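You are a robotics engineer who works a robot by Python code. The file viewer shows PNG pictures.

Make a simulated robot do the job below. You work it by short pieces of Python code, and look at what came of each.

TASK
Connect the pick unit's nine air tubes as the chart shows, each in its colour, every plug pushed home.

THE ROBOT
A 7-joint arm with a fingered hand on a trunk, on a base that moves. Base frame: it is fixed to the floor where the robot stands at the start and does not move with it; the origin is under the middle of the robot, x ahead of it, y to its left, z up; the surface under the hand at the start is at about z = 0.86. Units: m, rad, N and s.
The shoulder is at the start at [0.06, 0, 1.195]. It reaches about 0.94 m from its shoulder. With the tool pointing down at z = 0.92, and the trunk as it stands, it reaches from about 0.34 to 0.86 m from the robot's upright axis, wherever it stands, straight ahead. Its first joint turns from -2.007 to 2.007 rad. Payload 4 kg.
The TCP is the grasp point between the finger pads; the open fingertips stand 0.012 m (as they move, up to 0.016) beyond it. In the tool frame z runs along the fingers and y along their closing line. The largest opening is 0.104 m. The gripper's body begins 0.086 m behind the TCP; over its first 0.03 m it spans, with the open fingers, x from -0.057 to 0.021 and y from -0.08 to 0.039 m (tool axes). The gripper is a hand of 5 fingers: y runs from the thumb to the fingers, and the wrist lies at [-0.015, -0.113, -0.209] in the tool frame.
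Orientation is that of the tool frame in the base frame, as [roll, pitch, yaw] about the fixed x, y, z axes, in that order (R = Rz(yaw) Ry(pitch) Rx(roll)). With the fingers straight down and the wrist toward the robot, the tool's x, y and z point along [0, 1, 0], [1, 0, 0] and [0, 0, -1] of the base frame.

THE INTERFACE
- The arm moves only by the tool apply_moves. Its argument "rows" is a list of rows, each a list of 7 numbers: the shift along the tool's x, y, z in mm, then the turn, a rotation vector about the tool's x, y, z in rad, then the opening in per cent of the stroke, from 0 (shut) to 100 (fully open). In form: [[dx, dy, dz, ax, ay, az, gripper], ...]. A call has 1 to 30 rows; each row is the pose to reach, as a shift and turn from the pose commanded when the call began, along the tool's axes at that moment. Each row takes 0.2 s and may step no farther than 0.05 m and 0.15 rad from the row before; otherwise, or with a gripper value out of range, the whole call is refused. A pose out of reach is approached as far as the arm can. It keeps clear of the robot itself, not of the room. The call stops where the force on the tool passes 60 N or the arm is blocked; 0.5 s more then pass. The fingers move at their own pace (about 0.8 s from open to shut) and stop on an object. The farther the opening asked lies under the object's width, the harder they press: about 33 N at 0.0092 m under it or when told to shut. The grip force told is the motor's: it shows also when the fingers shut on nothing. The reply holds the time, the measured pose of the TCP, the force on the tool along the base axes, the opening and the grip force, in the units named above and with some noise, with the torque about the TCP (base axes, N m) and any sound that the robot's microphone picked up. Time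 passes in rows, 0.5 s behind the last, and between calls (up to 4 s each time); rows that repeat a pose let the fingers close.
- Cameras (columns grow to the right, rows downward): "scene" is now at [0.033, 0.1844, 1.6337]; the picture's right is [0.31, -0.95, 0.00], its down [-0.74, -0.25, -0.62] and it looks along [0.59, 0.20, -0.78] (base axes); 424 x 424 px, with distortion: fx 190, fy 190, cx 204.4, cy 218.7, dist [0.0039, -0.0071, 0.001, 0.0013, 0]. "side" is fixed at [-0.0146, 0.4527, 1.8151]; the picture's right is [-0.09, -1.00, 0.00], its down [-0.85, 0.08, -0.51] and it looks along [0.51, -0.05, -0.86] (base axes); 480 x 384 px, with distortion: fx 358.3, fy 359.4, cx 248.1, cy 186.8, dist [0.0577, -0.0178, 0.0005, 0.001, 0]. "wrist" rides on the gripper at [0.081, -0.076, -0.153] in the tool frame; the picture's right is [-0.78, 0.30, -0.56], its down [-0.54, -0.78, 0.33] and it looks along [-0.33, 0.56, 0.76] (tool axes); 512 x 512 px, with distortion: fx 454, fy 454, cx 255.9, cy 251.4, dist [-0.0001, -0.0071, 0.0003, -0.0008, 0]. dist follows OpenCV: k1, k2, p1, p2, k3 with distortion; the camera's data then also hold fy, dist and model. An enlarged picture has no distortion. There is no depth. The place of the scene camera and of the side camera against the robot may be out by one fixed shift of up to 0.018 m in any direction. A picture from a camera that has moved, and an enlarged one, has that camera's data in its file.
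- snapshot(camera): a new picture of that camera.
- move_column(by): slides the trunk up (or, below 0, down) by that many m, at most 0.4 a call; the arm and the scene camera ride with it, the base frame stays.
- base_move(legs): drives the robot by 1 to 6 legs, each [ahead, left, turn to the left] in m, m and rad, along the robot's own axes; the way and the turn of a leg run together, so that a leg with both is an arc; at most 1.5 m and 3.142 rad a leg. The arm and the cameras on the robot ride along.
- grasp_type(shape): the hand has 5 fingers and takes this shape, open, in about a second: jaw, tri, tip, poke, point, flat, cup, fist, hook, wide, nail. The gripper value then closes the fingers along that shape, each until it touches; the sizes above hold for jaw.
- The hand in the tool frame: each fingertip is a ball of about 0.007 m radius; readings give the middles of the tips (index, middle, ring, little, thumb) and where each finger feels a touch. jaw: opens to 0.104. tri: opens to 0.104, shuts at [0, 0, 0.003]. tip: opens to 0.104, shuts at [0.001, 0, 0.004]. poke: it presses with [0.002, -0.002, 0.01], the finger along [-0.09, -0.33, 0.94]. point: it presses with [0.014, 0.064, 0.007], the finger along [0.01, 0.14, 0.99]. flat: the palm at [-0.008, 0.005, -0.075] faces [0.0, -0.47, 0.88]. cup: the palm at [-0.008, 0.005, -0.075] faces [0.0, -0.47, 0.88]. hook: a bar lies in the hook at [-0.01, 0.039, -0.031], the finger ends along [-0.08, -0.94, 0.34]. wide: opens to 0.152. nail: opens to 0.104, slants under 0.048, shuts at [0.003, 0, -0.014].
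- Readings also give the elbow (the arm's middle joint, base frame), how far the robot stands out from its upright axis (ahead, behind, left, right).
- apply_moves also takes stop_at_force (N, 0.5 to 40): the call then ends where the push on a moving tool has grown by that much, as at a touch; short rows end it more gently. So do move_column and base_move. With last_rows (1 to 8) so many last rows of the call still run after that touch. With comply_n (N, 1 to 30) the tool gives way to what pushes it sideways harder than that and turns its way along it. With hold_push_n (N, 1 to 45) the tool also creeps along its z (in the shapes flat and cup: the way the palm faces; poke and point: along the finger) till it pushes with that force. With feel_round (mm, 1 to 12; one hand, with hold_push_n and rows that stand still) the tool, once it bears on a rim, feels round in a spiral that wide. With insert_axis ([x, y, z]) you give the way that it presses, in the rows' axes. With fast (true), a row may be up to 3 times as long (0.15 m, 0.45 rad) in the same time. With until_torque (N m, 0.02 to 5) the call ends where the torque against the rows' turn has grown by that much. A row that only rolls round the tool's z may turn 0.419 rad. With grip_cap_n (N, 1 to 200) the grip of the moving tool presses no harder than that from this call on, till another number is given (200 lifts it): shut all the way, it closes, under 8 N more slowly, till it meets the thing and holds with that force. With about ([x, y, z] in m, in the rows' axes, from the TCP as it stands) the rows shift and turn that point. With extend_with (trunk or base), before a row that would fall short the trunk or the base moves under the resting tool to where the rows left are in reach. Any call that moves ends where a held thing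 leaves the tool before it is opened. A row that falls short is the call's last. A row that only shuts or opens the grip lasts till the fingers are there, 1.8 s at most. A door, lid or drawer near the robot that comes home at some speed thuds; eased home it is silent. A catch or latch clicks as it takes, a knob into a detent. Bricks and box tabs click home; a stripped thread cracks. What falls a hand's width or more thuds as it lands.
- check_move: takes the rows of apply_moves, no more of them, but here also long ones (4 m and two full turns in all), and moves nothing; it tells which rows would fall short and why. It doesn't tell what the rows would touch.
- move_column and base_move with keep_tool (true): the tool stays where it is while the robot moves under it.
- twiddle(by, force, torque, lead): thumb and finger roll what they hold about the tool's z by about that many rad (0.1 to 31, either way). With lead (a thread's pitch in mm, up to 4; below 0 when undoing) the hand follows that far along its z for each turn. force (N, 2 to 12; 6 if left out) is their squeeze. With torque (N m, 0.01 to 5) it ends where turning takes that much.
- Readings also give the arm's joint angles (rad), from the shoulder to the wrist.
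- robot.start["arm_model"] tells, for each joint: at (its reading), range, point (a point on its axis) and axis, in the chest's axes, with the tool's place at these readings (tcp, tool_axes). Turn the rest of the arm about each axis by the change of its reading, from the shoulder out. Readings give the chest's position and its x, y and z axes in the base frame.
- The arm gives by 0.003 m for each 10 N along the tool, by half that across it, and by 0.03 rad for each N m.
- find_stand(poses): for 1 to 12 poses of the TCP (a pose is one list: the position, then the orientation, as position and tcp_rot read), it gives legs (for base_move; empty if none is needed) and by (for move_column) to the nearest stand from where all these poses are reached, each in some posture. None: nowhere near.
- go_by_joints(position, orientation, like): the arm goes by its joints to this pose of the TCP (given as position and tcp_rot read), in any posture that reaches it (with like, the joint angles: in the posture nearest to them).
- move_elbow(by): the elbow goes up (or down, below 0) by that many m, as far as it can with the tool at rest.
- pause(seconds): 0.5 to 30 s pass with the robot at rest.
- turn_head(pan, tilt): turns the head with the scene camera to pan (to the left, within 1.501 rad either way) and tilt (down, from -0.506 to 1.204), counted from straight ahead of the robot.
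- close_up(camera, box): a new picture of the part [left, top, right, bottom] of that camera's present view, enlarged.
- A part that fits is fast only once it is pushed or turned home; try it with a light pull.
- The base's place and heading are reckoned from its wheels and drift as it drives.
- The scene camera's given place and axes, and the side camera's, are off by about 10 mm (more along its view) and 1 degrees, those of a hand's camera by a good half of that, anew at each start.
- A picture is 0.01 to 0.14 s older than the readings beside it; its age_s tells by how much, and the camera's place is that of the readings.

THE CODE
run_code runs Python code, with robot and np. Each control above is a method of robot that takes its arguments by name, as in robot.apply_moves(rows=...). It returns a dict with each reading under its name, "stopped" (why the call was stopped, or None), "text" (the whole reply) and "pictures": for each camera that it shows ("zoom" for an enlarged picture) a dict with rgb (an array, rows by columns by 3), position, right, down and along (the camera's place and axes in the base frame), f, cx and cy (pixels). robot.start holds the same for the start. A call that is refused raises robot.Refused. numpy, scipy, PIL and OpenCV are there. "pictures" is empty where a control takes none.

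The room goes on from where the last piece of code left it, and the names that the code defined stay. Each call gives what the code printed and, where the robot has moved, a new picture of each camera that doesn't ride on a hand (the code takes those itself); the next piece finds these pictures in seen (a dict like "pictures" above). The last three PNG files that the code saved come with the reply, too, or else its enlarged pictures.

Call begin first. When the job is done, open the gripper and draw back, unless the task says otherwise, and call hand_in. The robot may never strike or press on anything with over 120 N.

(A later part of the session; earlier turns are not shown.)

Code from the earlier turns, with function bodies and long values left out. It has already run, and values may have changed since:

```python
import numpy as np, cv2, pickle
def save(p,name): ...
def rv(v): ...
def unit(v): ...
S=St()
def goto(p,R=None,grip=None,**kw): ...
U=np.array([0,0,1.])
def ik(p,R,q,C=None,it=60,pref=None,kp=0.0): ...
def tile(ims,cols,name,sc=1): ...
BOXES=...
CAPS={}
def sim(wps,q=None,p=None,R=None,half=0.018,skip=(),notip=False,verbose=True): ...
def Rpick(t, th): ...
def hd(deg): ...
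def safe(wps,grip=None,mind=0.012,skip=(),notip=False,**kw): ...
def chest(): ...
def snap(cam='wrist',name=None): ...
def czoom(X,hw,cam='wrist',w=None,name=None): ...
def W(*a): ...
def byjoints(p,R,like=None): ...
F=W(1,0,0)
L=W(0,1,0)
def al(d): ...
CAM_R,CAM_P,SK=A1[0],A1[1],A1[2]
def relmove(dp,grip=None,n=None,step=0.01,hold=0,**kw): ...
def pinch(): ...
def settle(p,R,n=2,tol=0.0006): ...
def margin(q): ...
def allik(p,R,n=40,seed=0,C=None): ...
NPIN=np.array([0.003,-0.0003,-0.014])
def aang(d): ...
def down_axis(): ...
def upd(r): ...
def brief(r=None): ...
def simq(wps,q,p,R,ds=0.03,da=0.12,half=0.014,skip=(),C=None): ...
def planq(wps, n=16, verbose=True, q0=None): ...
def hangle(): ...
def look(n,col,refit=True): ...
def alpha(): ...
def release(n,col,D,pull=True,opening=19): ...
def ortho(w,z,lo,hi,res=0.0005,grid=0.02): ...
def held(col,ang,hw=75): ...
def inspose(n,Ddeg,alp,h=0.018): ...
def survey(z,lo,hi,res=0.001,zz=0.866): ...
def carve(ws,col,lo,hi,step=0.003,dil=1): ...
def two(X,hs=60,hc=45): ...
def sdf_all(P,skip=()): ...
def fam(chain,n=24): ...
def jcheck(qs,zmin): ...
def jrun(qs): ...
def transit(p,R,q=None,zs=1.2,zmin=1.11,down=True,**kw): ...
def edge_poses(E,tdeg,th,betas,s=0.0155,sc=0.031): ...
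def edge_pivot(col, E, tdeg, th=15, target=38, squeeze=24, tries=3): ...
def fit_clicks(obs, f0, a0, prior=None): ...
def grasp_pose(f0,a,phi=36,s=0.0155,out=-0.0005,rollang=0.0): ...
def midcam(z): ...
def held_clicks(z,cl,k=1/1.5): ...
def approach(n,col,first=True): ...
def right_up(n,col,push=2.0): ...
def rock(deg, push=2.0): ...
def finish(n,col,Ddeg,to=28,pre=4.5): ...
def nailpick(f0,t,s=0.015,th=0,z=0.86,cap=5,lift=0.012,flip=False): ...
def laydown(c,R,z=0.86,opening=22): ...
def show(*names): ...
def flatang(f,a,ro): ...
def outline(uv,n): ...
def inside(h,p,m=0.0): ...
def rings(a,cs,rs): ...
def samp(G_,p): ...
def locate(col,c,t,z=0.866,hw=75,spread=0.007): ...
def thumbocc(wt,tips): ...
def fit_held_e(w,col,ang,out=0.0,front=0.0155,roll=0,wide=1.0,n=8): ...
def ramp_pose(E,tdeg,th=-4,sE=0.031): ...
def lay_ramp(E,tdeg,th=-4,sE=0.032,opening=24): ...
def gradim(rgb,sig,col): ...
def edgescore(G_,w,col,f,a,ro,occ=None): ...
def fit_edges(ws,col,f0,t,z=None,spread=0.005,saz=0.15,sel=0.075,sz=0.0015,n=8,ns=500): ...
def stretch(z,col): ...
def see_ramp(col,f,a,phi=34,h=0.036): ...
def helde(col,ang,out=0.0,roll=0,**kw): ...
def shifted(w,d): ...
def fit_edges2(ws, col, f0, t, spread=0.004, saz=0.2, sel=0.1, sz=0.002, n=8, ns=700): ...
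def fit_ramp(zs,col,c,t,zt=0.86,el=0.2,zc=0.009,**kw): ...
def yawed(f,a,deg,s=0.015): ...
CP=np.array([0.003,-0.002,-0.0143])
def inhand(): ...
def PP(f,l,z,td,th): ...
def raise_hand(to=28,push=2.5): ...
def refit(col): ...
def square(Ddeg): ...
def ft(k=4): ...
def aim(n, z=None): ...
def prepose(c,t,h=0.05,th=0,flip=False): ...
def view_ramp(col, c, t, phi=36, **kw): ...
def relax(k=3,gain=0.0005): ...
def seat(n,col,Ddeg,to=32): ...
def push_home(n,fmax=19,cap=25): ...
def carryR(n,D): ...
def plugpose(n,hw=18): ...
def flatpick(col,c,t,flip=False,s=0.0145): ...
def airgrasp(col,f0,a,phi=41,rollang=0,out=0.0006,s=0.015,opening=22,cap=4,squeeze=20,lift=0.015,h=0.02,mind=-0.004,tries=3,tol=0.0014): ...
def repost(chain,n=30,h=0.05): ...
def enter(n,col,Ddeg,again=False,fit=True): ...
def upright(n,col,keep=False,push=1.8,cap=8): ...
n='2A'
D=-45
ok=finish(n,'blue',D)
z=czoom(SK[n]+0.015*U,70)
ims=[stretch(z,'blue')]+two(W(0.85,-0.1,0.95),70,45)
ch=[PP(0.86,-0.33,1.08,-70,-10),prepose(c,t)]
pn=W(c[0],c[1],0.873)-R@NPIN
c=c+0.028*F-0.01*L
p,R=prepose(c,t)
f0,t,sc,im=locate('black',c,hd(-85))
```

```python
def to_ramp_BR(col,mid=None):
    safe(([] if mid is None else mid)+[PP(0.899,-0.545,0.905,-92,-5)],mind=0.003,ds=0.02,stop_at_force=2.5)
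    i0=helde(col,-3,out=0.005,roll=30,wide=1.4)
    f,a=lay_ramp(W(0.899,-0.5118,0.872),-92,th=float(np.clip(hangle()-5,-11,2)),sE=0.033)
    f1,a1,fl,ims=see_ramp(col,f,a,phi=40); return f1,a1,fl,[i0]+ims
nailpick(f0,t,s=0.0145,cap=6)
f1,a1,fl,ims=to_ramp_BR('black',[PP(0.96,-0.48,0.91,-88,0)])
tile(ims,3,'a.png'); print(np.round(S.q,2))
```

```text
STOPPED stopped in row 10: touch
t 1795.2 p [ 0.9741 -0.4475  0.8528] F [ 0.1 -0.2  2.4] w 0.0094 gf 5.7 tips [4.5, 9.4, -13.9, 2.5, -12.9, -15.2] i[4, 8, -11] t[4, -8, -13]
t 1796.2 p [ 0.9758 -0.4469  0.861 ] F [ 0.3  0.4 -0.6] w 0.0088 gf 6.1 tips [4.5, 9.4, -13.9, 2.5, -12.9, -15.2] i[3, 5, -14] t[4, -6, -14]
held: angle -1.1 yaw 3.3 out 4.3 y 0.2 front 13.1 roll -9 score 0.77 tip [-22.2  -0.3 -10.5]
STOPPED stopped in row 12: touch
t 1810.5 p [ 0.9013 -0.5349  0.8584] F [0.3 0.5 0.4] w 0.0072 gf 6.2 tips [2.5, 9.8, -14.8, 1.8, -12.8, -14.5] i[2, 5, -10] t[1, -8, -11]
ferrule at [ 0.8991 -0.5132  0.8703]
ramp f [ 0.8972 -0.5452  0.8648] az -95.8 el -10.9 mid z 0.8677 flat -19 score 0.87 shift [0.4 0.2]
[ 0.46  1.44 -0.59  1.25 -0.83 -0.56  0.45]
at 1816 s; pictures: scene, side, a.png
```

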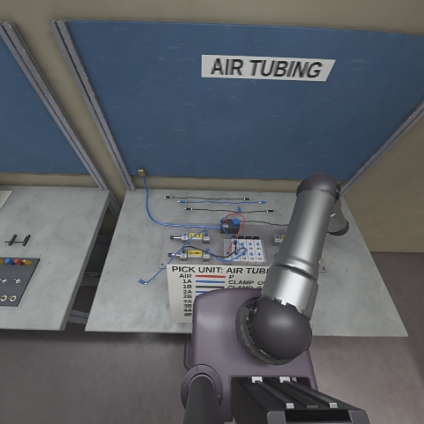

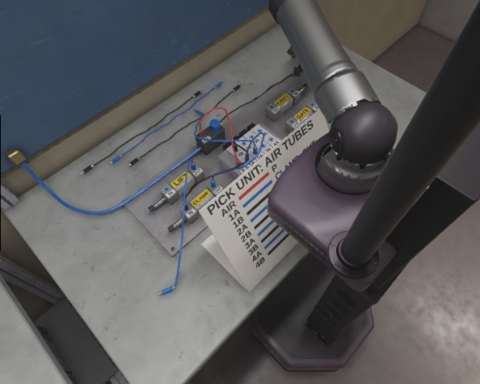

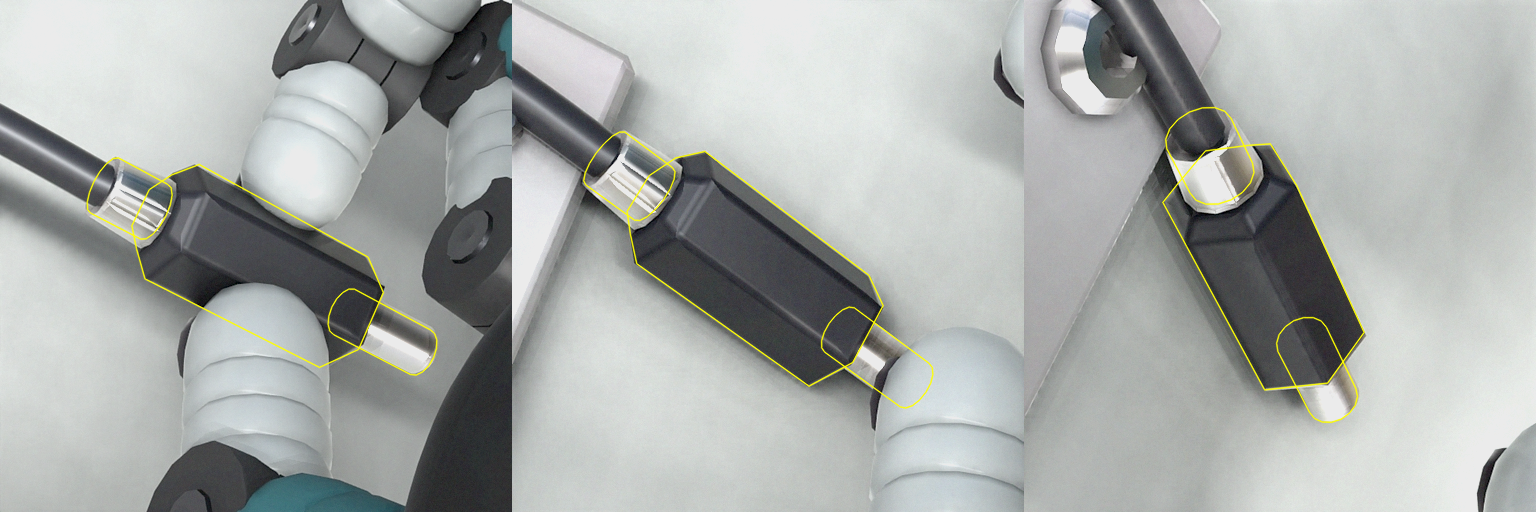

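```python
ok,ims=airgrasp('black',f1,a1,phi=41,rollang=-3); print(ok,np.round(S.q,2))
n='2B'; D=-52
if ok:
    S.hf0,S.ha0=S.hf.copy(),S.ha.copy(); p1,R1=inspose(n,D,46,0.016)
    C=[PP(0.88,-0.60,0.93,-95,30),PP(0.88,-0.63,1.03,-92,35),PP(0.88,-0.50,1.17,-80,35),PP(0.84,-0.33,1.17,-62,0),(W(p1[0]+0.01,p1[1]-0.07,1.08),R1)]
    sim(C,half=0.011)
    r=safe(C,mind=0.0,ds=0.025,stop_at_force=2.5,skip=('black1','blue1','red')); brief()
    ims=[ims[-1],helde('black',34,wide=1.4,front=0.015),snap('wrist')]+two(W(0.88,-0.18,0.95),90,55)
tile(ims,3,'a.png')
```

```text
left over 0.1 mm
t 1823.9 p [ 0.8992 -0.5398  0.8575] F [ 0.5 -0.3  2.7] w 0.008 gf 3.8 tips [4.8, 9.8, -14.4, 2.4, -14.5, -15.4] i[5, 9, -10] t[3, -8, -14]
held: angle 39.8 yaw 2.1 out -1.0 y 0.1 front 13.7 roll -11 score 0.57 tip [-17.4  -1.    1.4]
t 1828.6 p [ 0.8985 -0.5415  0.8589] F [-0.1  0.1  1. ] w 0.0078 gf 3.2 tips [3.0, 10.2, -13.0, 2.2, -13.2, -15.5] i[5, 6, -12] t[3, -8, -14]
held: angle 39.6 yaw 0.0 out -0.3 y 0.3 front 14.3 roll -15 score 0.56 tip [-17.5  -1.7   2.3]
t 1830.2 p [ 0.8989 -0.5417  0.8592] F [0.1 0.3 1.6] w 0.0059 gf 18.1 tips [3.0, 8.9, -12.4, 2.0, -12.8, -15.2] i[1, 5, -9] t[0, -8, -10]
t 1831.6 p [ 0.8984 -0.5413  0.8727] F [-0.5 -0.5 -0.5] w 0.0062 gf 8.6 tips [3.0, 8.9, -12.4, 2.5, -13.5, -14.7] i[1, 4, -11] t[1, -8, -11]
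held: angle 38.6 yaw 0.3 out 0.2 y 0.5 front 14.4 roll -5 score 0.72 tip [-17.5  -1.3   2.3]
True [ 0.39  1.48 -0.6   1.24 -0.68 -0.43  0.43]
sim err 0.0000 margin 0.43 q [ 0.32  1.   -0.48  1.63 -2.01 -1.58  1.39] [(0.0247, 'table', 'tip'), (0.0329, 'plate', 'thumb'), (0.0404, 'rodE', 'thumb'), (0.0431, 'EJECT_IN', 'cam')]
t 1862.6 p [ 0.7871 -0.1814  1.0781] F [-0.4  0.   0.4] w 0.0056 gf 8.6 tips [3.8, 8.8, -13.2, 4.1, -12.5, -14.5] i[4, 5, -14] t[3, -8, -14]
held: angle 31.0 yaw -6.0 out 0.0 y 0.2 front 13.1 roll -7 score 0.64 tip [-18.4  -4.4  -1.4]
at 1863 s; pictures: scene, side, a.png
```

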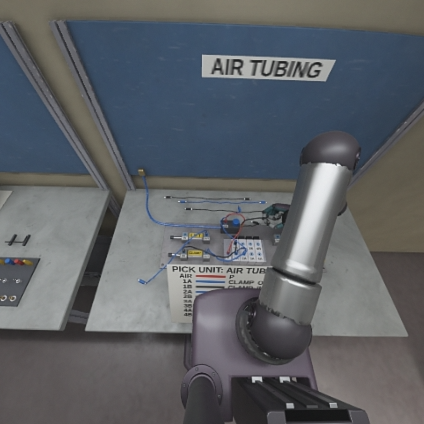

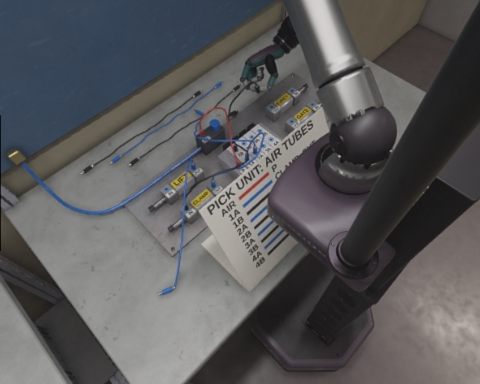

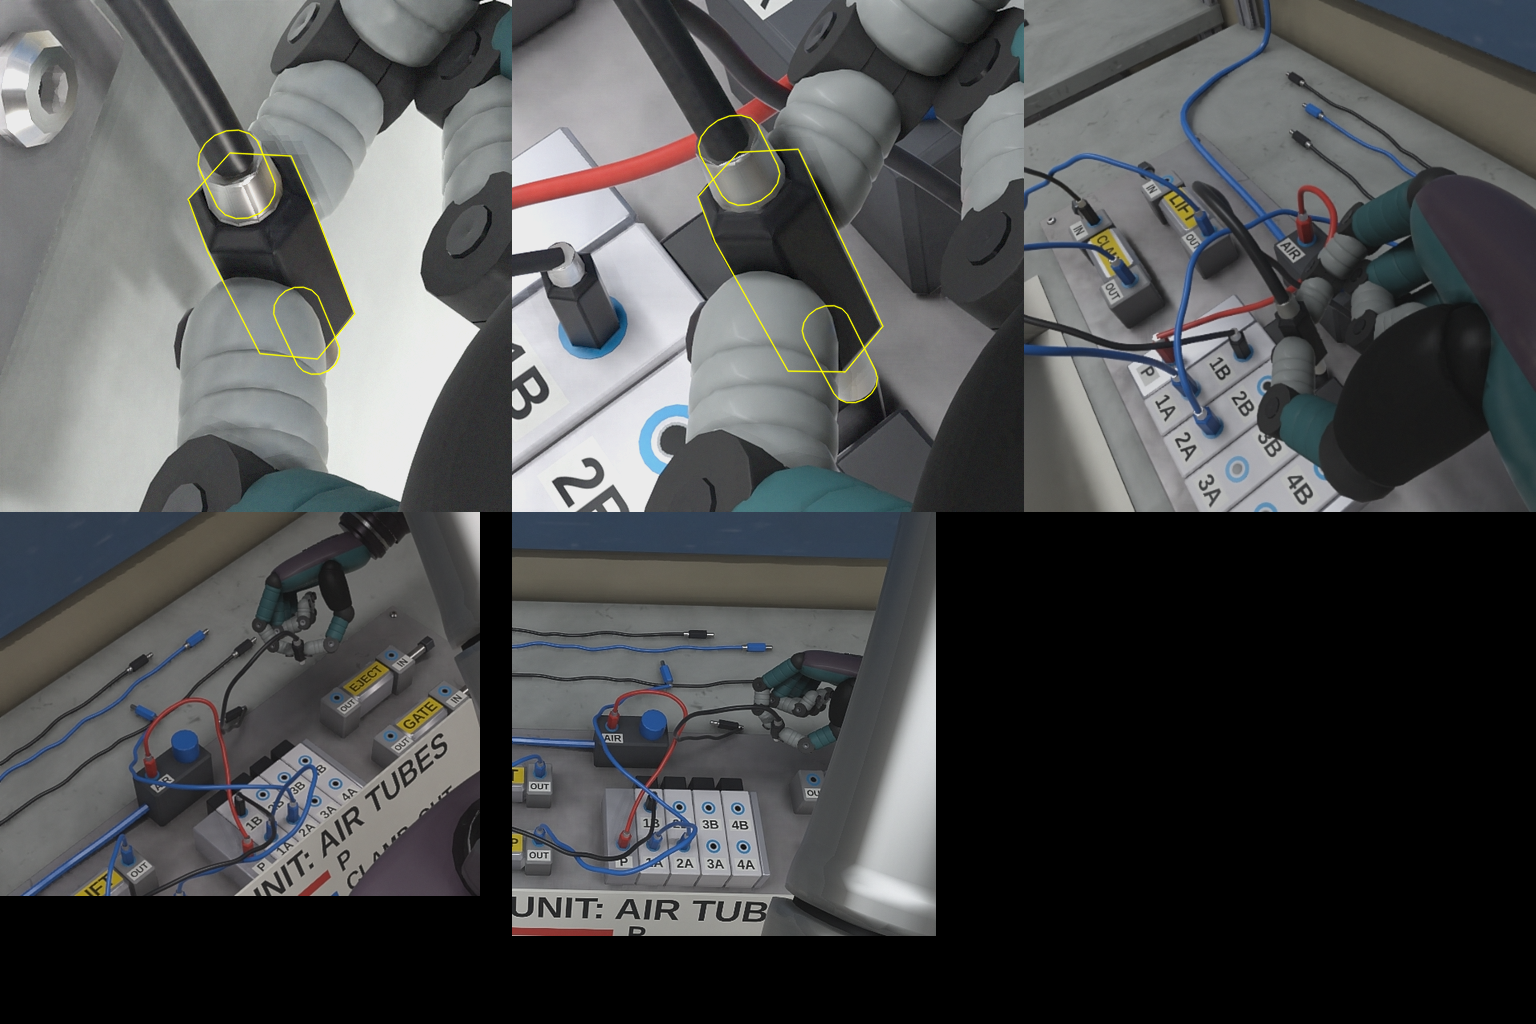

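```python
p1,R1=inspose(n,D,47,0.016); wps=[(p1+0.03*hd(-85)+0.012*U,R1),(p1,R1)]
sim(wps,half=0.011)
r=safe(wps,mind=-0.002,skip=('red','blue1','black1'),ds=0.012,stop_at_force=2.5); brief()
i0=refit('black'); d,i1=look(n,'black',False)
tile([i1,snap('wrist')]+two(W(0.85,-0.15,0.95),70,45),2,'a.png')
```

```text
sim err 0.0000 margin 0.45 q [ 0.26  1.29 -0.35  1.63 -1.82 -1.38  1.22] [(0.0113, 'plug1B', 'tip'), (0.0141, 'black1', 'tip'), (0.0167, 'plug2A', 'thumb'), (0.0208, 'manif', 'knuckle')]
t 1869.6 p [ 0.7786 -0.1031  0.9436] F [0.2 0.5 0.4] w 0.005 gf 9.0 tips [4.5, 9.4, -13.3, 3.6, -13.4, -15.6] i[5, 4, -14] t[3, -8, -14]
held: angle 33.7 yaw 0.4 out 0.3 y 0.1 front 13.6 roll -14 score 0.61 tip [-18.1  -1.8   0.2]
  hole off [-1.2 -0.2] score 0.66 tip->hole [ -3.2  -5.4 -15.6] tilt [ 6.3 -7.5]
at 1870 s; pictures: scene, side, a.png
```

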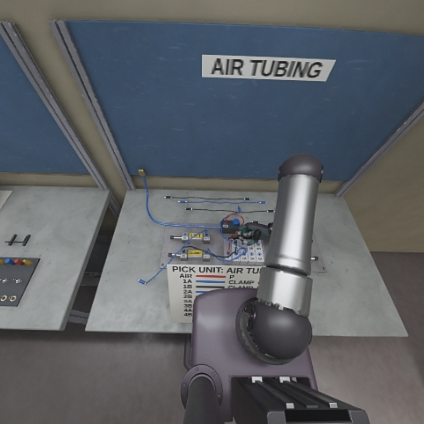

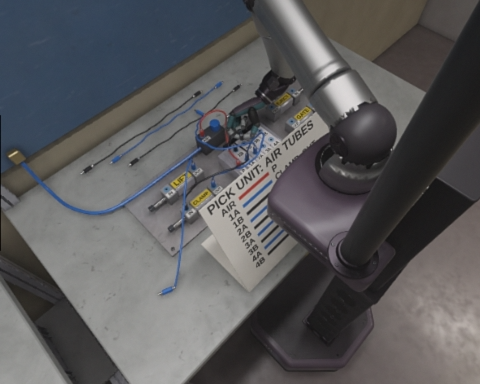

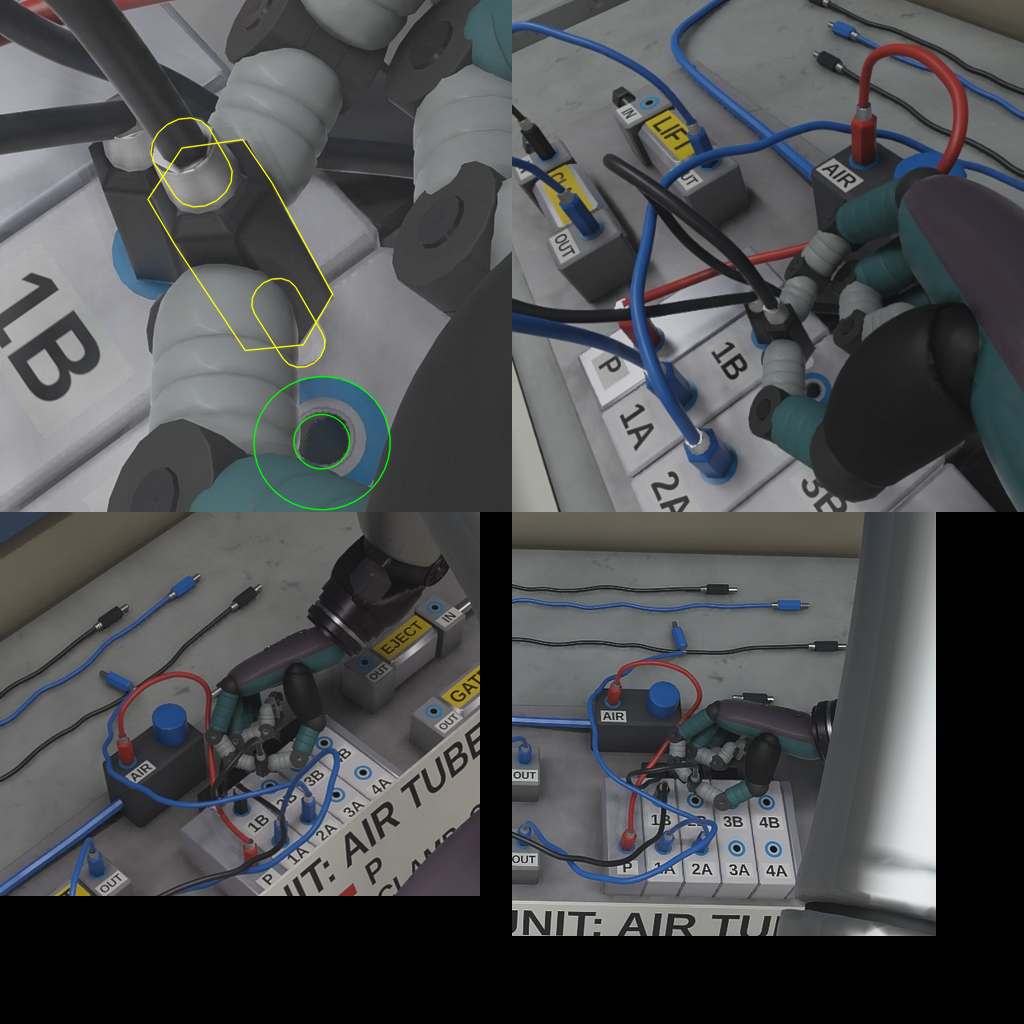

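```python
ok,ims=enter(n,'black',D,fit=False)
if ok:
    ok,im2=upright(n,'black'); ims+=im2+plugpose(n)
print(ok); tile(ims,3,'a.png')
```

```text
hole off [-1.2 -0.2] score 0.67 tip->hole [ -3.2  -5.4 -15.6] tilt [ 6.3 -7.5]
  hole off [-0.1 -0.1] score 0.59 tip->hole [ 0.8  0.2 -8.7] tilt [ 6.2 -7.4]
  hole off [0.2 0.3] score 0.43 tip->hole [-1.3  0.3 -1.8] tilt [ 6.2 -7.4]
STOPPED stopped in row 7: touch
t 1874.3 p [ 0.7754 -0.1081  0.9267] F [-0.3 -0.1 -0.7] w 0.0044 gf 10.9 tips [4.5, 9.4, -13.3, 3.6, -13.4, -15.6] i[4, 4, -13] t[3, -8, -12]
  hole off [-0.   0.9] score 0.50 tip->hole [1.3 0.8 0.7] tilt [ 6.2 -7.4]
  hole off [-0.   0.9] score 0.50 tip->hole [1.3 0.8 0.7] tilt [ 6.2 -7.4]
entered
STOPPED stopped in row 7: touch
t 1879.4 p [ 0.7791 -0.1124  0.9243] F [-1.7  0.7 -1.2] w 0.0049 gf 7.8 tips [5.4, 7.3, -13.0, 3.0, -15.2, -14.6] i[3, 4, -12] t[2, -10, -10]
  hole off [0.1 0.3] score 0.23 tip->hole [0.1 0.4 4. ] tilt [-1.6 -0.7]
True
at 1879 s; pictures: scene, side, a.png
```

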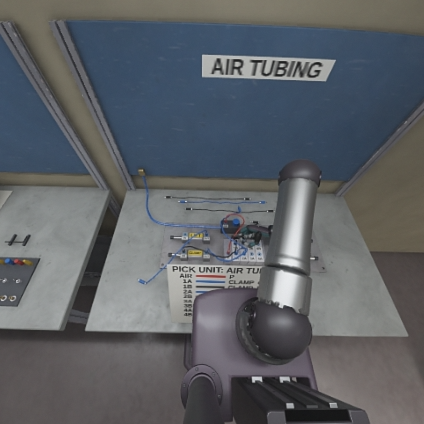

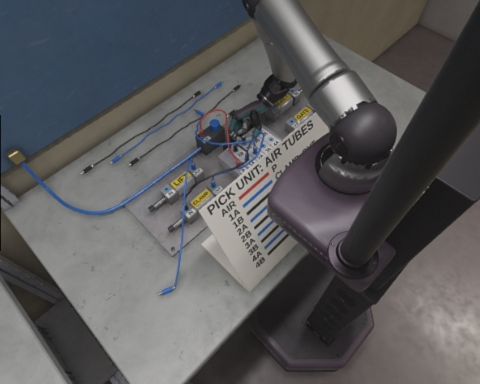

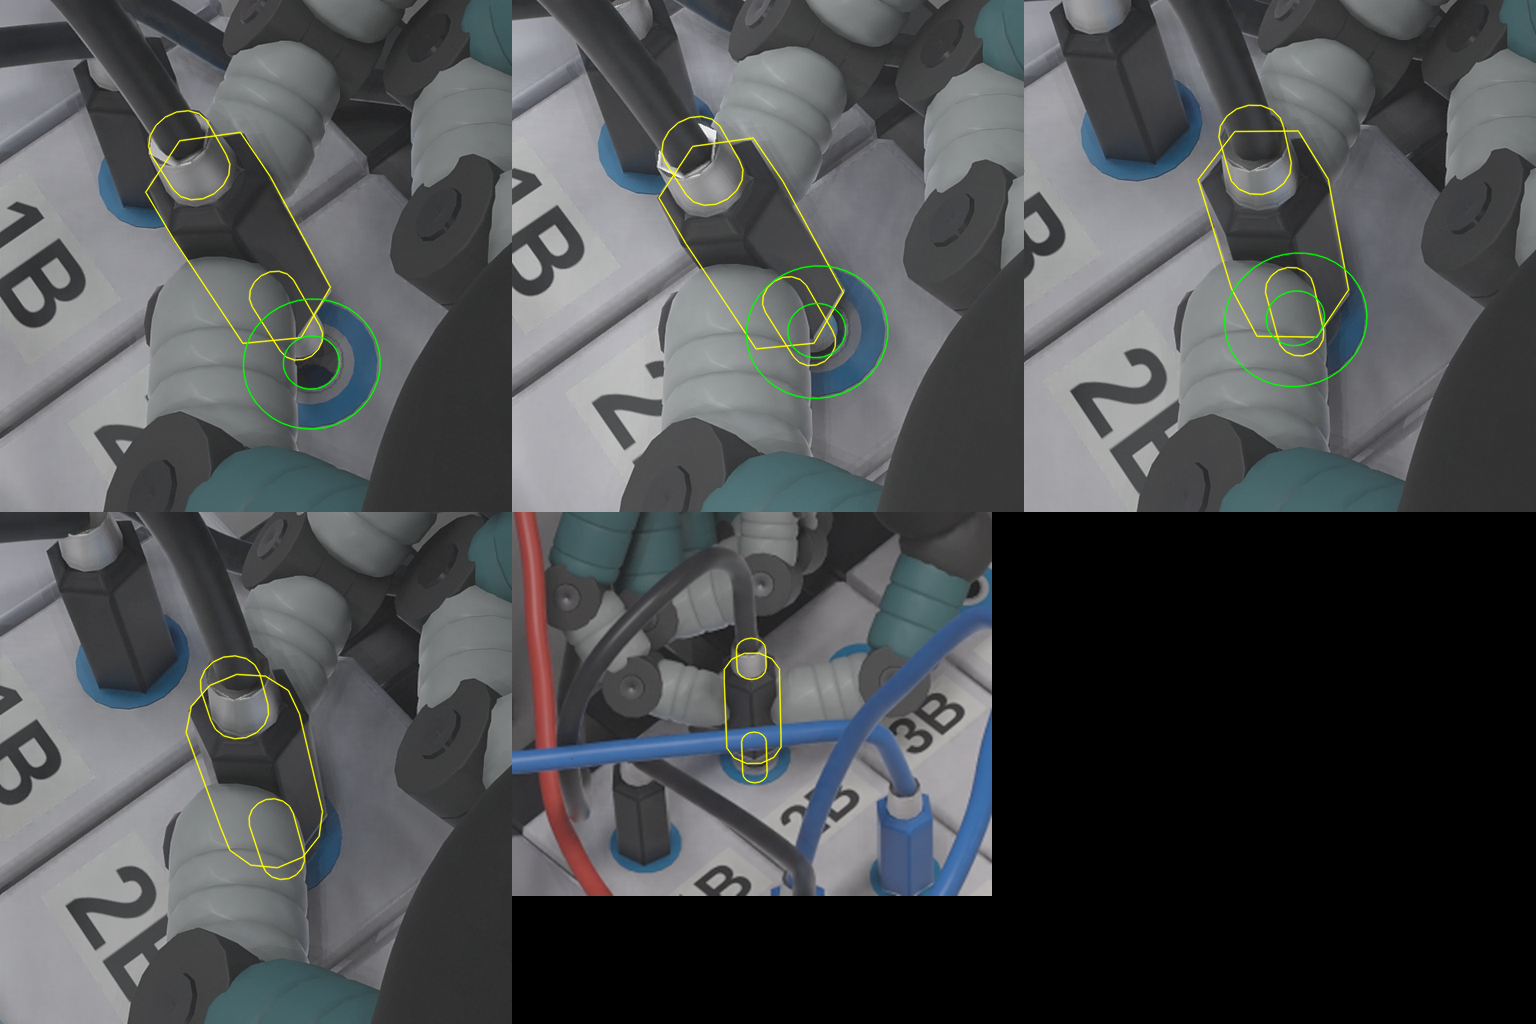

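```python
raise_hand(34,push=2.5); relax(); brief(); print((pinch()-SK[n])*1000); tile(plugpose(n),2,'a.png')
```

```text
t 1885.5 p [ 0.781  -0.1139  0.9216] F [0.8 0.3 2.6] w 0.005 gf 7.1 tips [3.5, 8.5, -13.2, 2.1, -12.9, -15.4] i[0, 4, -11] t[1, -8, -12]
[ 0.7842  0.0281 21.0061]
at 1886 s; pictures: scene, side, a.png
```

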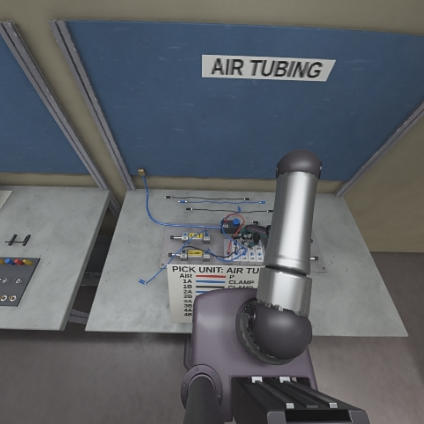

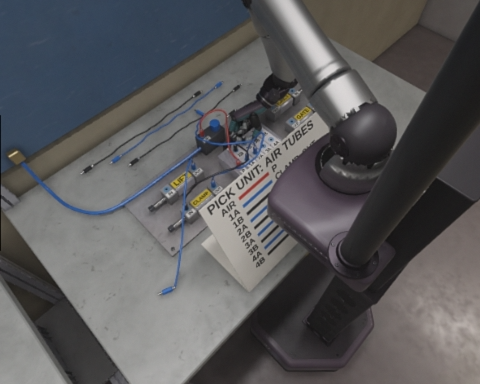

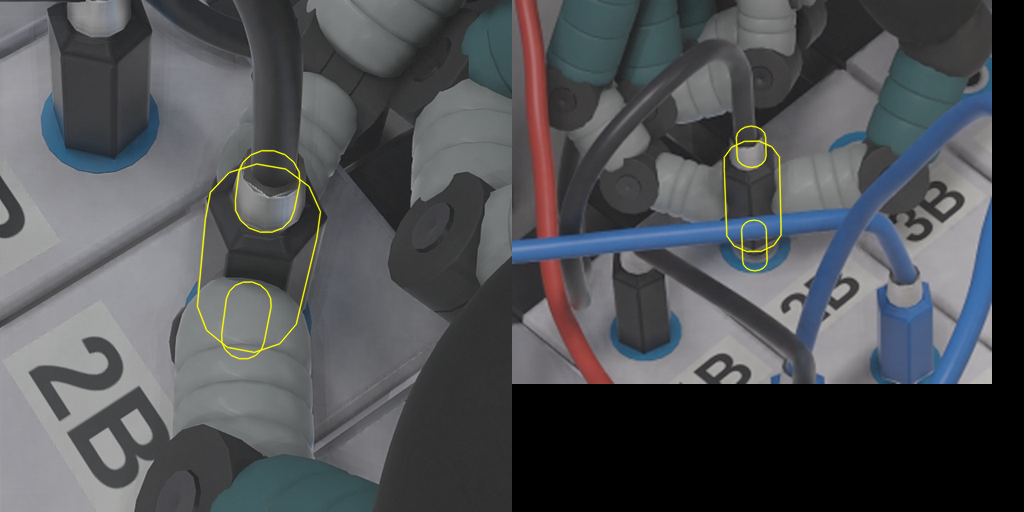

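```python
ok=push_home(n,fmax=17); brief(); print(ok)
if ok:
    release(n,'black',hd(-68)); z=czoom(SK[n]+0.015*U,70)
    safe([(S.p+0.03*U+0.06*hd(-85),S.R)],mind=-0.002,skip=('red','blue1','black1'),stop_at_force=3)
    tile([stretch(z,'black'),snap('wrist')]+two(W(0.85,-0.13,0.95),70,45),2,'a.png')
else: tile(plugpose(n),2,'a.png')
```

```text
>> heard: snap
push [(20.5, 3.9), (20.0, 8.9), (19.5, 10.3), (17.7, 9.6), (15.8, 10.1), (14.6, 10.0), (13.4, 11.9)] snap
t 1893.3 p [ 0.7801 -0.1144  0.9142] F [-2.7  0.1 11.9] w 0.0056 gf 24.9 tips [3.7, 8.5, -12.6, 2.1, -12.9, -15.4] i[1, 4, -10] t[0, -8, -10]
True
pull -2.9 N, rose 1.1 mm
at 1908 s; pictures: scene, side, a.png
```

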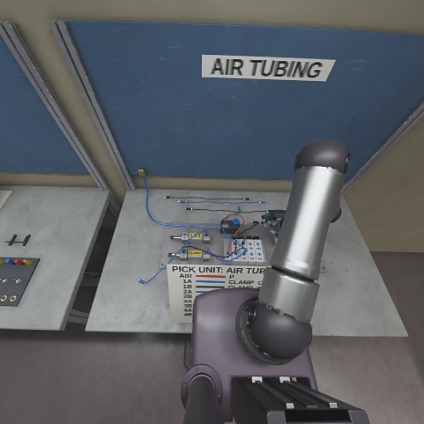

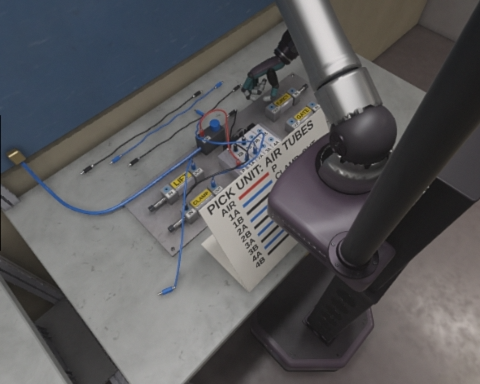

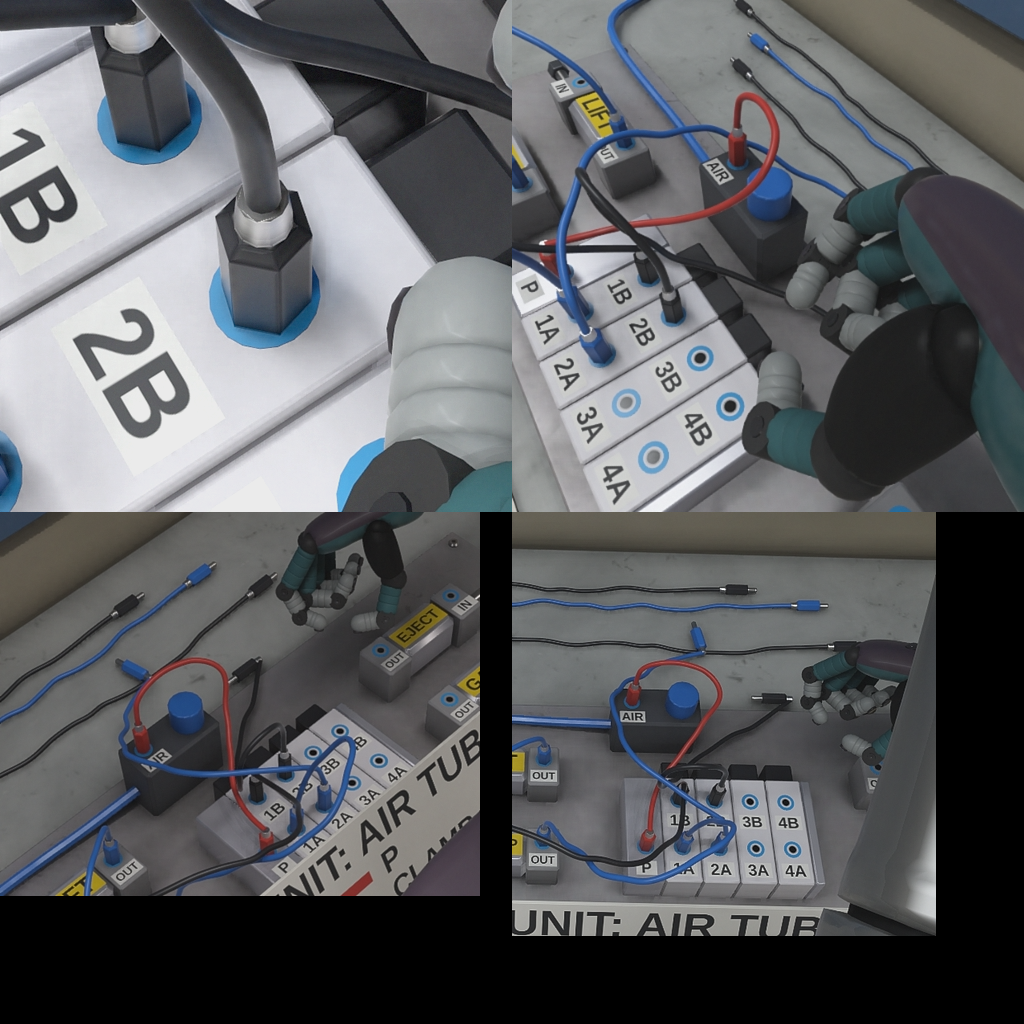

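```python
CAPS['b2A']=[(W(0.732,-0.12,0.95),W(0.74,-0.115,1.02),0.003),(W(0.74,-0.115,1.02),W(0.83,-0.03,1.0),0.003)]
CAPS['k2B']=[(W(0.782,-0.12,0.95),W(0.78,-0.09,1.01),0.003)]
TUBES=('red','blue1','black1','blue2','b2A','k2B')
s=czoom(W(0.62,0.3,0.866),80,'side'); o=ortho(s,0.866,(0.52,0.2),(0.72,0.42),res=0.00043,grid=0.02); save(o,'a.png')
c=W(0.605,0.325,0.866); t=hd(65)
S.hf,S.ha=CP+0.015*aang(34),aang(34)
ar=unit(hd(115)-0.2*U); pg,Rg,nr=grasp_pose(W(0.683,0.2668,0.872)+0.031*ar,ar,phi=41)
def carryL(n,D):
    p1,R1=inspose(n,D,46,0.016)
    return [PP(0.72,0.28,1.0,100,15),PP(0.80,0.14,1.17,57,0),PP(0.81,-0.06,1.17,-14,-15),(W(p1[0]+0.03,p1[1]-0.04,1.10),R1),(p1+0.025*hd(-80)+0.012*U,R1),(p1,R1)]
ch=[prepose(c,t),PP(c[0],c[1],0.868,65,0),PP(0.677,0.28,0.875,115,0),(pg,Rg)]+carryL('3A',-45)
qk=planq(ch,n=40); print(np.round(S.q,2))
```

```text
plan q [-0.94  1.24 -0.02  1.44 -2.22 -0.86  0.61] -> [ 0.26  1.31 -0.48  1.66 -1.9  -1.48  1.07] margin 0.16 clear 0.059 s6 0.82
[ 0.31  1.1  -0.51  1.61 -1.91 -1.43  1.19]
at 1908 s; pictures: a.png
```

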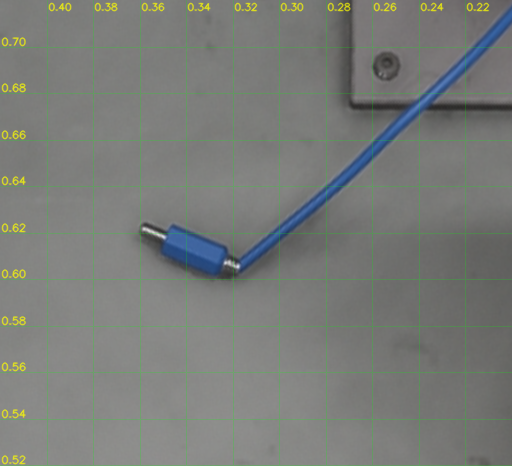

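```python
def planq(wps,n=30,verbose=True,q0=None):
    p,R=wps[0]; q0=S.q if q0 is None else q0; o=allik(p,R,n); q,e=ik(p,R,q0,it=100)
    if e<3e-4: o.append(q)
    # spread along the elbow's swing as well
    for q in list(sorted(o,key=margin)[-4:]):
        for d in (-0.5,-0.25,0.25,0.5):
            q2=q.copy(); q2[2]+=d; q2,e=ik(p,R,q2,it=60)
            if e<3e-4: o.append(q2)
    res=[]
    for q in o:
        e,mm,cl,s6,qe=simq(wps[1:],q,p,R)
        if e<0.004: res.append((min(mm,margin(q),0.4)+0.6*min(s6,0.6)-10*max(0,0.04-cl)-0.05*abs(q[2])-0.05*abs(qe[2])-0.02*np.linalg.norm(q-q0),q,qe,mm,cl,s6))
    if not res: print('no plan'); return None
    b=max(res,key=lambda r:r[0])
    if verbose: print('plan q',np.round(b[1],2),'->',np.round(b[2],2),'margin %.2f clear %.3f s6 %.2f'%b[3:])
    return b[1]
c=W(0.6125,0.3365,0.866); t=hd(66); ch[0]=prepose(c,t)
qk=planq(ch)
transit(*ch[0],qk,zs=1.2,zmin=1.13,mind=0.003); print(np.round(S.q,2))
im=flatpick('blue',c,t)
def to_ramp_FL(col,td=115):
    safe([(S.p+0.02*U,S.R),PP(0.672,0.285,0.91,td,-4)],mind=0.002,ds=0.02,stop_at_force=2.5,skip=TUBES)
    i0=helde(col,-2,out=0.005,roll=30,wide=1.4)
    f,a=lay_ramp(W(0.683,0.2668,0.872),td,th=float(np.clip(hangle()-6,-8,4)),sE=0.030)
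    f1,a1,fl,ims=see_ramp(col,f,a,phi=40); return f1,a1,fl,[i0]+ims
f1,a1,fl,ims=to_ramp_FL('blue'); tile([im]+ims,4,'a.png',sc=0.75); print(np.round(S.q,2))
```

```text
plan q [-0.25  1.72  1.16  1.38 -0.94  0.92 -1.43] -> [ 1.36  1.57  0.89  1.66 -0.38  0.96 -1.  ] margin 0.36 clear 0.051 s6 0.84
Traceback (most recent call last):
  File "code231", line 19, in <module>
    transit(*ch[0],qk,zs=1.2,zmin=1.13,mind=0.003); print(np.round(S.q,2))
    ~~~~~~~^^^^^^^^^^^^^^^^^^^^^^^^^^^^^^^^^^^^^^^
RuntimeError: no transit (0.0501, 'wall', 'idx') 1.117
at 1910 s; pictures: scene, side
```

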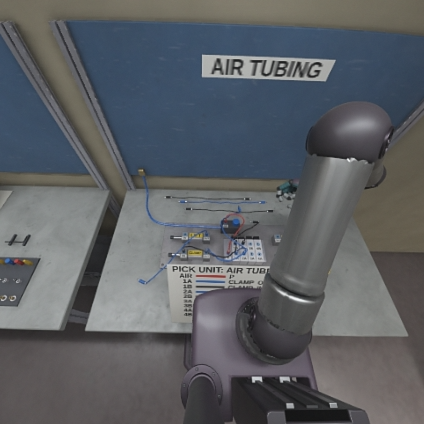

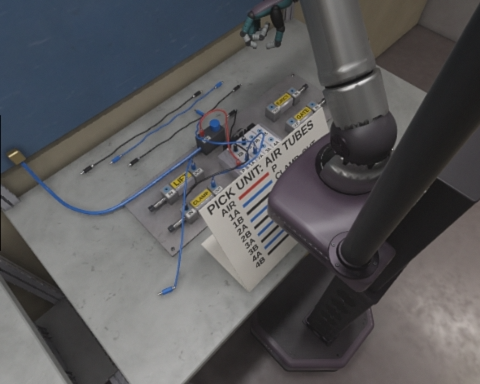

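```python
back=[PP(0.81,-0.06,1.2,-14,-15),PP(0.80,0.14,1.2,57,0),PP(0.68,0.33,1.05,66,0),ch[0]]
w_,e,q=sim(back); 
for wp in ch[1:]:
    pass
e,mm,cl,s6,qe=simq(ch[1:],q,*ch[0]); print(e,mm,cl,s6,np.round(qe,2))
q1=q
for i in range(1,len(ch)):
    e,mm,cl,s6,q1=simq([ch[i]],q1,*ch[i-1]); print(i,round(mm,2),round(cl,3),np.round(q1,2))
```

```text
sim err 0.0000 margin 0.33 q [-0.9   1.26  0.04  1.38 -2.33 -0.87  0.68] [(0.0345, 'chart', 'cam'), (0.036, 'table', 'tip'), (0.0479, 'blue2', 'cam'), (0.0574, 'carriage', 'upper')]
9.513427314670363e-06 0.08477129227430691 0.06026355270997077 0.778354726076823 [ 0.31  1.29 -0.43  1.66 -1.95 -1.44  1.08]
1 0.56 0.06 [-0.87  1.32  0.07  1.42 -2.29 -0.78  0.59]
2 0.08 0.069 [-0.93  1.41 -0.07  1.11 -2.78 -1.25  0.23]
3 0.11 0.078 [-0.63  1.42  0.14  1.23 -2.67 -1.13 -0.27]
4 0.21 0.107 [-0.69  1.1   0.03  1.33 -2.63 -1.25  0.15]
5 0.25 0.196 [-0.49  0.7  -0.2   1.49 -2.52 -1.45  0.65]
6 0.37 0.242 [-0.15  0.6  -0.5   1.79 -2.21 -1.33  1.1 ]
7 0.34 0.198 [ 0.28  0.96 -0.56  1.67 -2.1  -1.66  1.3 ]
8 0.38 0.123 [ 0.34  1.28 -0.45  1.62 -1.98 -1.49  1.11]
9 0.57 0.112 [ 0.31  1.29 -0.43  1.66 -1.95 -1.44  1.08]
at 1910 s; pictures: none, as the robot has not moved
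```

```python
r=upd(robot.move_column(by=0.07,keep_tool=True)); print(r['stopped'],chest()[0])
lo,hi=BOXES['carriage']; BOXES['carriage']=(np.array(lo)+[0,0,0.07],np.array(hi)+[0,0,0.07])
safe(back[:3],mind=0.01); print(np.round(S.q,2))
q2=S.q.copy(); q2[2]=-0.55; q2,e=ik(S.p,S.R,q2,it=80); print(np.round(q2,2),e, simq(ch,q2,S.p,S.R)[:4])
print(simq(ch,S.q,S.p,S.R)[:4])
```

```text
None [ 0.3677 -0.0816  1.3677]
[-0.83  1.11 -0.03  1.38 -2.39 -1.05  0.71]
[-0.96  1.13 -0.24  1.38 -2.2  -1.14  0.62] 2.4988806699969274e-05 (np.float64(1.2201838688031522e-05), 0.29981467382324056, np.float64(0.06194786310172173), np.float64(0.8524711801163869))
(np.float64(1.2398373685257102e-05), 0.12632622688583517, np.float64(0.06463678064970665), np.float64(0.7507661414639211))
at 1917 s; pictures: scene, side
```

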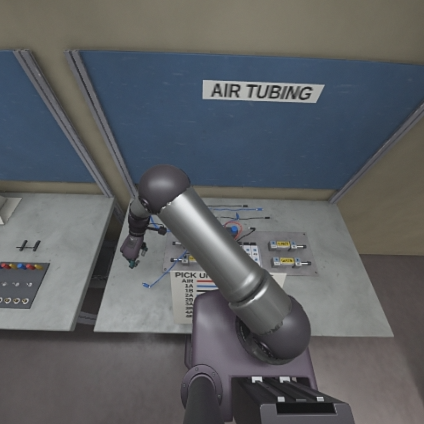

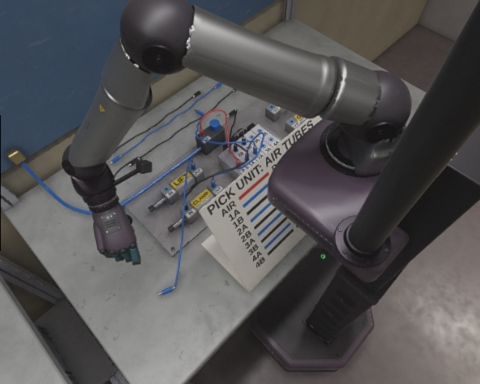

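```python
q3=q2.copy(); q3[2]=-0.5; q3,e=ik(S.p,S.R,q3,it=80); print(np.round(q3,2),simq(ch,q3,S.p,S.R)[:4])
r=byjoints(S.p,S.R,q3); print(np.round(S.q,2))
im=flatpick('blue',c,t)
def to_ramp_FL(col,td=115):
    safe([(S.p+0.02*U,S.R),PP(0.672,0.285,0.91,td,-4)],mind=0.002,ds=0.02,stop_at_force=2.5,skip=TUBES)
    i0=helde(col,-2,out=0.005,roll=30,wide=1.4)
    f,a=lay_ramp(W(0.683,0.2668,0.872),td,th=float(np.clip(hangle()-6,-8,4)),sE=0.030)
    f1,a1,fl,ims=see_ramp(col,f,a,phi=40); return f1,a1,fl,[i0]+ims
f1,a1,fl,ims=to_ramp_FL('blue'); tile([im]+ims,4,'a.png',sc=0.75); print(np.round(S.q,2))
```

```text
[-1.02  1.15 -0.34  1.38 -2.11 -1.19  0.58] (np.float64(1.2000199714987753e-05), 0.24748428815715506, np.float64(0.060277808766789585), np.float64(0.9110815423043996))
[-1.01  1.14 -0.32  1.38 -2.13 -1.18  0.59]
lying [0.6182 0.3486 0.866 ] az 67.3 score 0.79
STOPPED stopped in row 10: touch
t 1929.1 p [0.6121 0.3398 0.8536] F [ 0.2 -0.4  3.4] w 0.0088 gf 6.2 tips [5.1, 10.2, -13.8, 2.9, -13.9, -14.9] i[5, 6, -13] t[3, -8, -13]
t 1930.0 p [0.6122 0.3391 0.8633] F [ 0.4 -0.3 -1.2] w 0.007 gf 5.6 tips [4.2, 8.5, -13.9, 2.5, -13.6, -14.9] i[1, 4, -9] t[2, -8, -10]
held: angle -3.5 yaw 1.6 out 5.3 y 0.3 front 13.0 roll 28 score 0.74 tip [-22.3  -1.  -10.6]
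STOPPED stopped in row 6: touch
t 1939.2 p [0.6733 0.2824 0.8635] F [-0.1  0.3  0. ] w 0.0064 gf 6.0 tips [4.2, 8.5, -13.9, 4.6, -14.4, -15.3] i[2, 4, -10] t[3, -8, -11]
ferrule at [0.683  0.2667 0.8742]
ramp f [0.6696 0.2966 0.8648] az 118.2 el -10.2 mid z 0.8675 flat 3 score 0.75 shift [0.2 0.6]
[-0.87  1.52 -0.21  1.14 -2.28 -1.26 -0.44]
at 1945 s; pictures: scene, side, a.png
```

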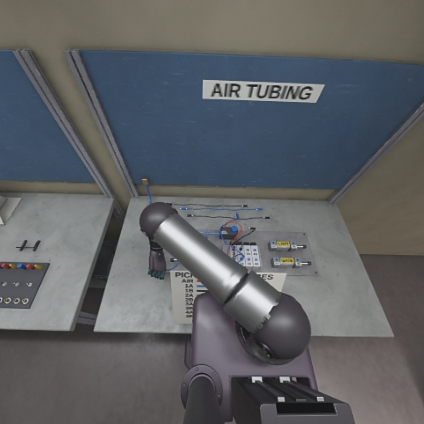

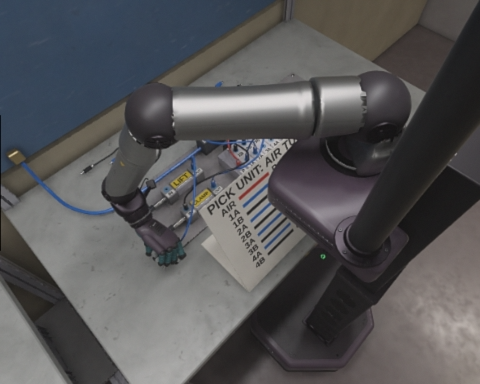

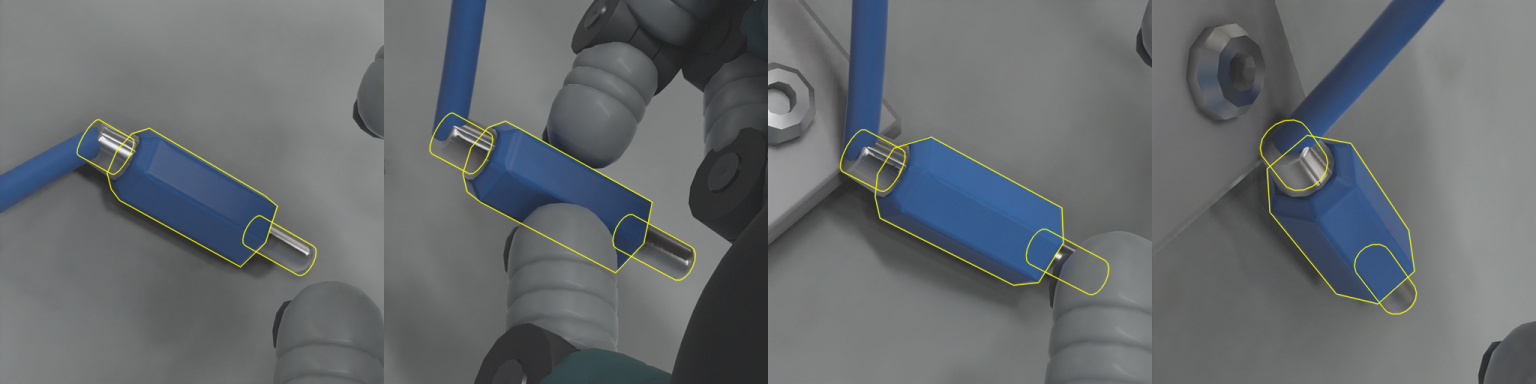

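```python
ok,ims=airgrasp('blue',f1,a1,phi=39,rollang=1); print(ok,np.round(S.q,2))
n='3A'; D=-45
if ok:
    S.hf0,S.ha0=S.hf.copy(),S.ha.copy(); C=carryL(n,D); sim(C,half=0.011,skip=TUBES)
    r=safe(C[:2],mind=0.0,ds=0.025,stop_at_force=2.5,skip=TUBES); brief()
    ims=[ims[-1]]+two(W(0.78,0.08,1.0),90,55)
tile(ims,3,'a.png')
```

```text
left over -0.3 mm
t 1952.8 p [0.6697 0.2917 0.8567] F [ 0.1 -0.2  0.6] w 0.0074 gf 2.7 tips [2.8, 10.0, -13.1, 1.9, -14.5, -14.6] i[3, 4, -11] t[3, -8, -15]
held: angle 38.7 yaw 1.6 out -0.7 y 0.7 front 15.2 roll -5 score 0.63 tip [-18.6  -0.5   2.1]
t 1954.4 p [0.6681 0.2914 0.8576] F [-0.4  0.   2. ] w 0.0053 gf 10.8 tips [2.2, 8.4, -12.7, 2.9, -12.6, -14.7] i[3, 4, -11] t[2, -9, -13]
t 1955.6 p [0.6704 0.2915 0.8717] F [ 0.2  0.2 -0.5] w 0.0047 gf 9.2 tips [3.3, 8.5, -13.7, 2.9, -12.6, -14.7] i[3, 4, -12] t[3, -8, -14]
held: angle 36.8 yaw -1.0 out -0.1 y 0.7 front 14.9 roll -8 score 0.63 tip [-18.6  -1.7   1.7]
True [-0.85  1.58 -0.2   1.06 -2.31 -1.28 -0.44]
sim err 0.0000 margin 0.24 q [ 0.19  1.56 -0.59  1.5  -1.71 -1.58  1.03] [(0.0107, 'plug2B', 'idx'), (0.0136, 'plug2A', 'tip'), (0.022, 'manif', 'knuckle'), (0.0248, 'plate', 'tip')]
t 1970.9 p [0.8021 0.1452 1.1559] F [-0.1  1.1 -0.4] w 0.0047 gf 9.4 tips [3.3, 8.5, -13.7, 2.9, -12.6, -14.7] i[3, 3, -12] t[3, -9, -14]
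at 1971 s; pictures: scene, side, a.png
```

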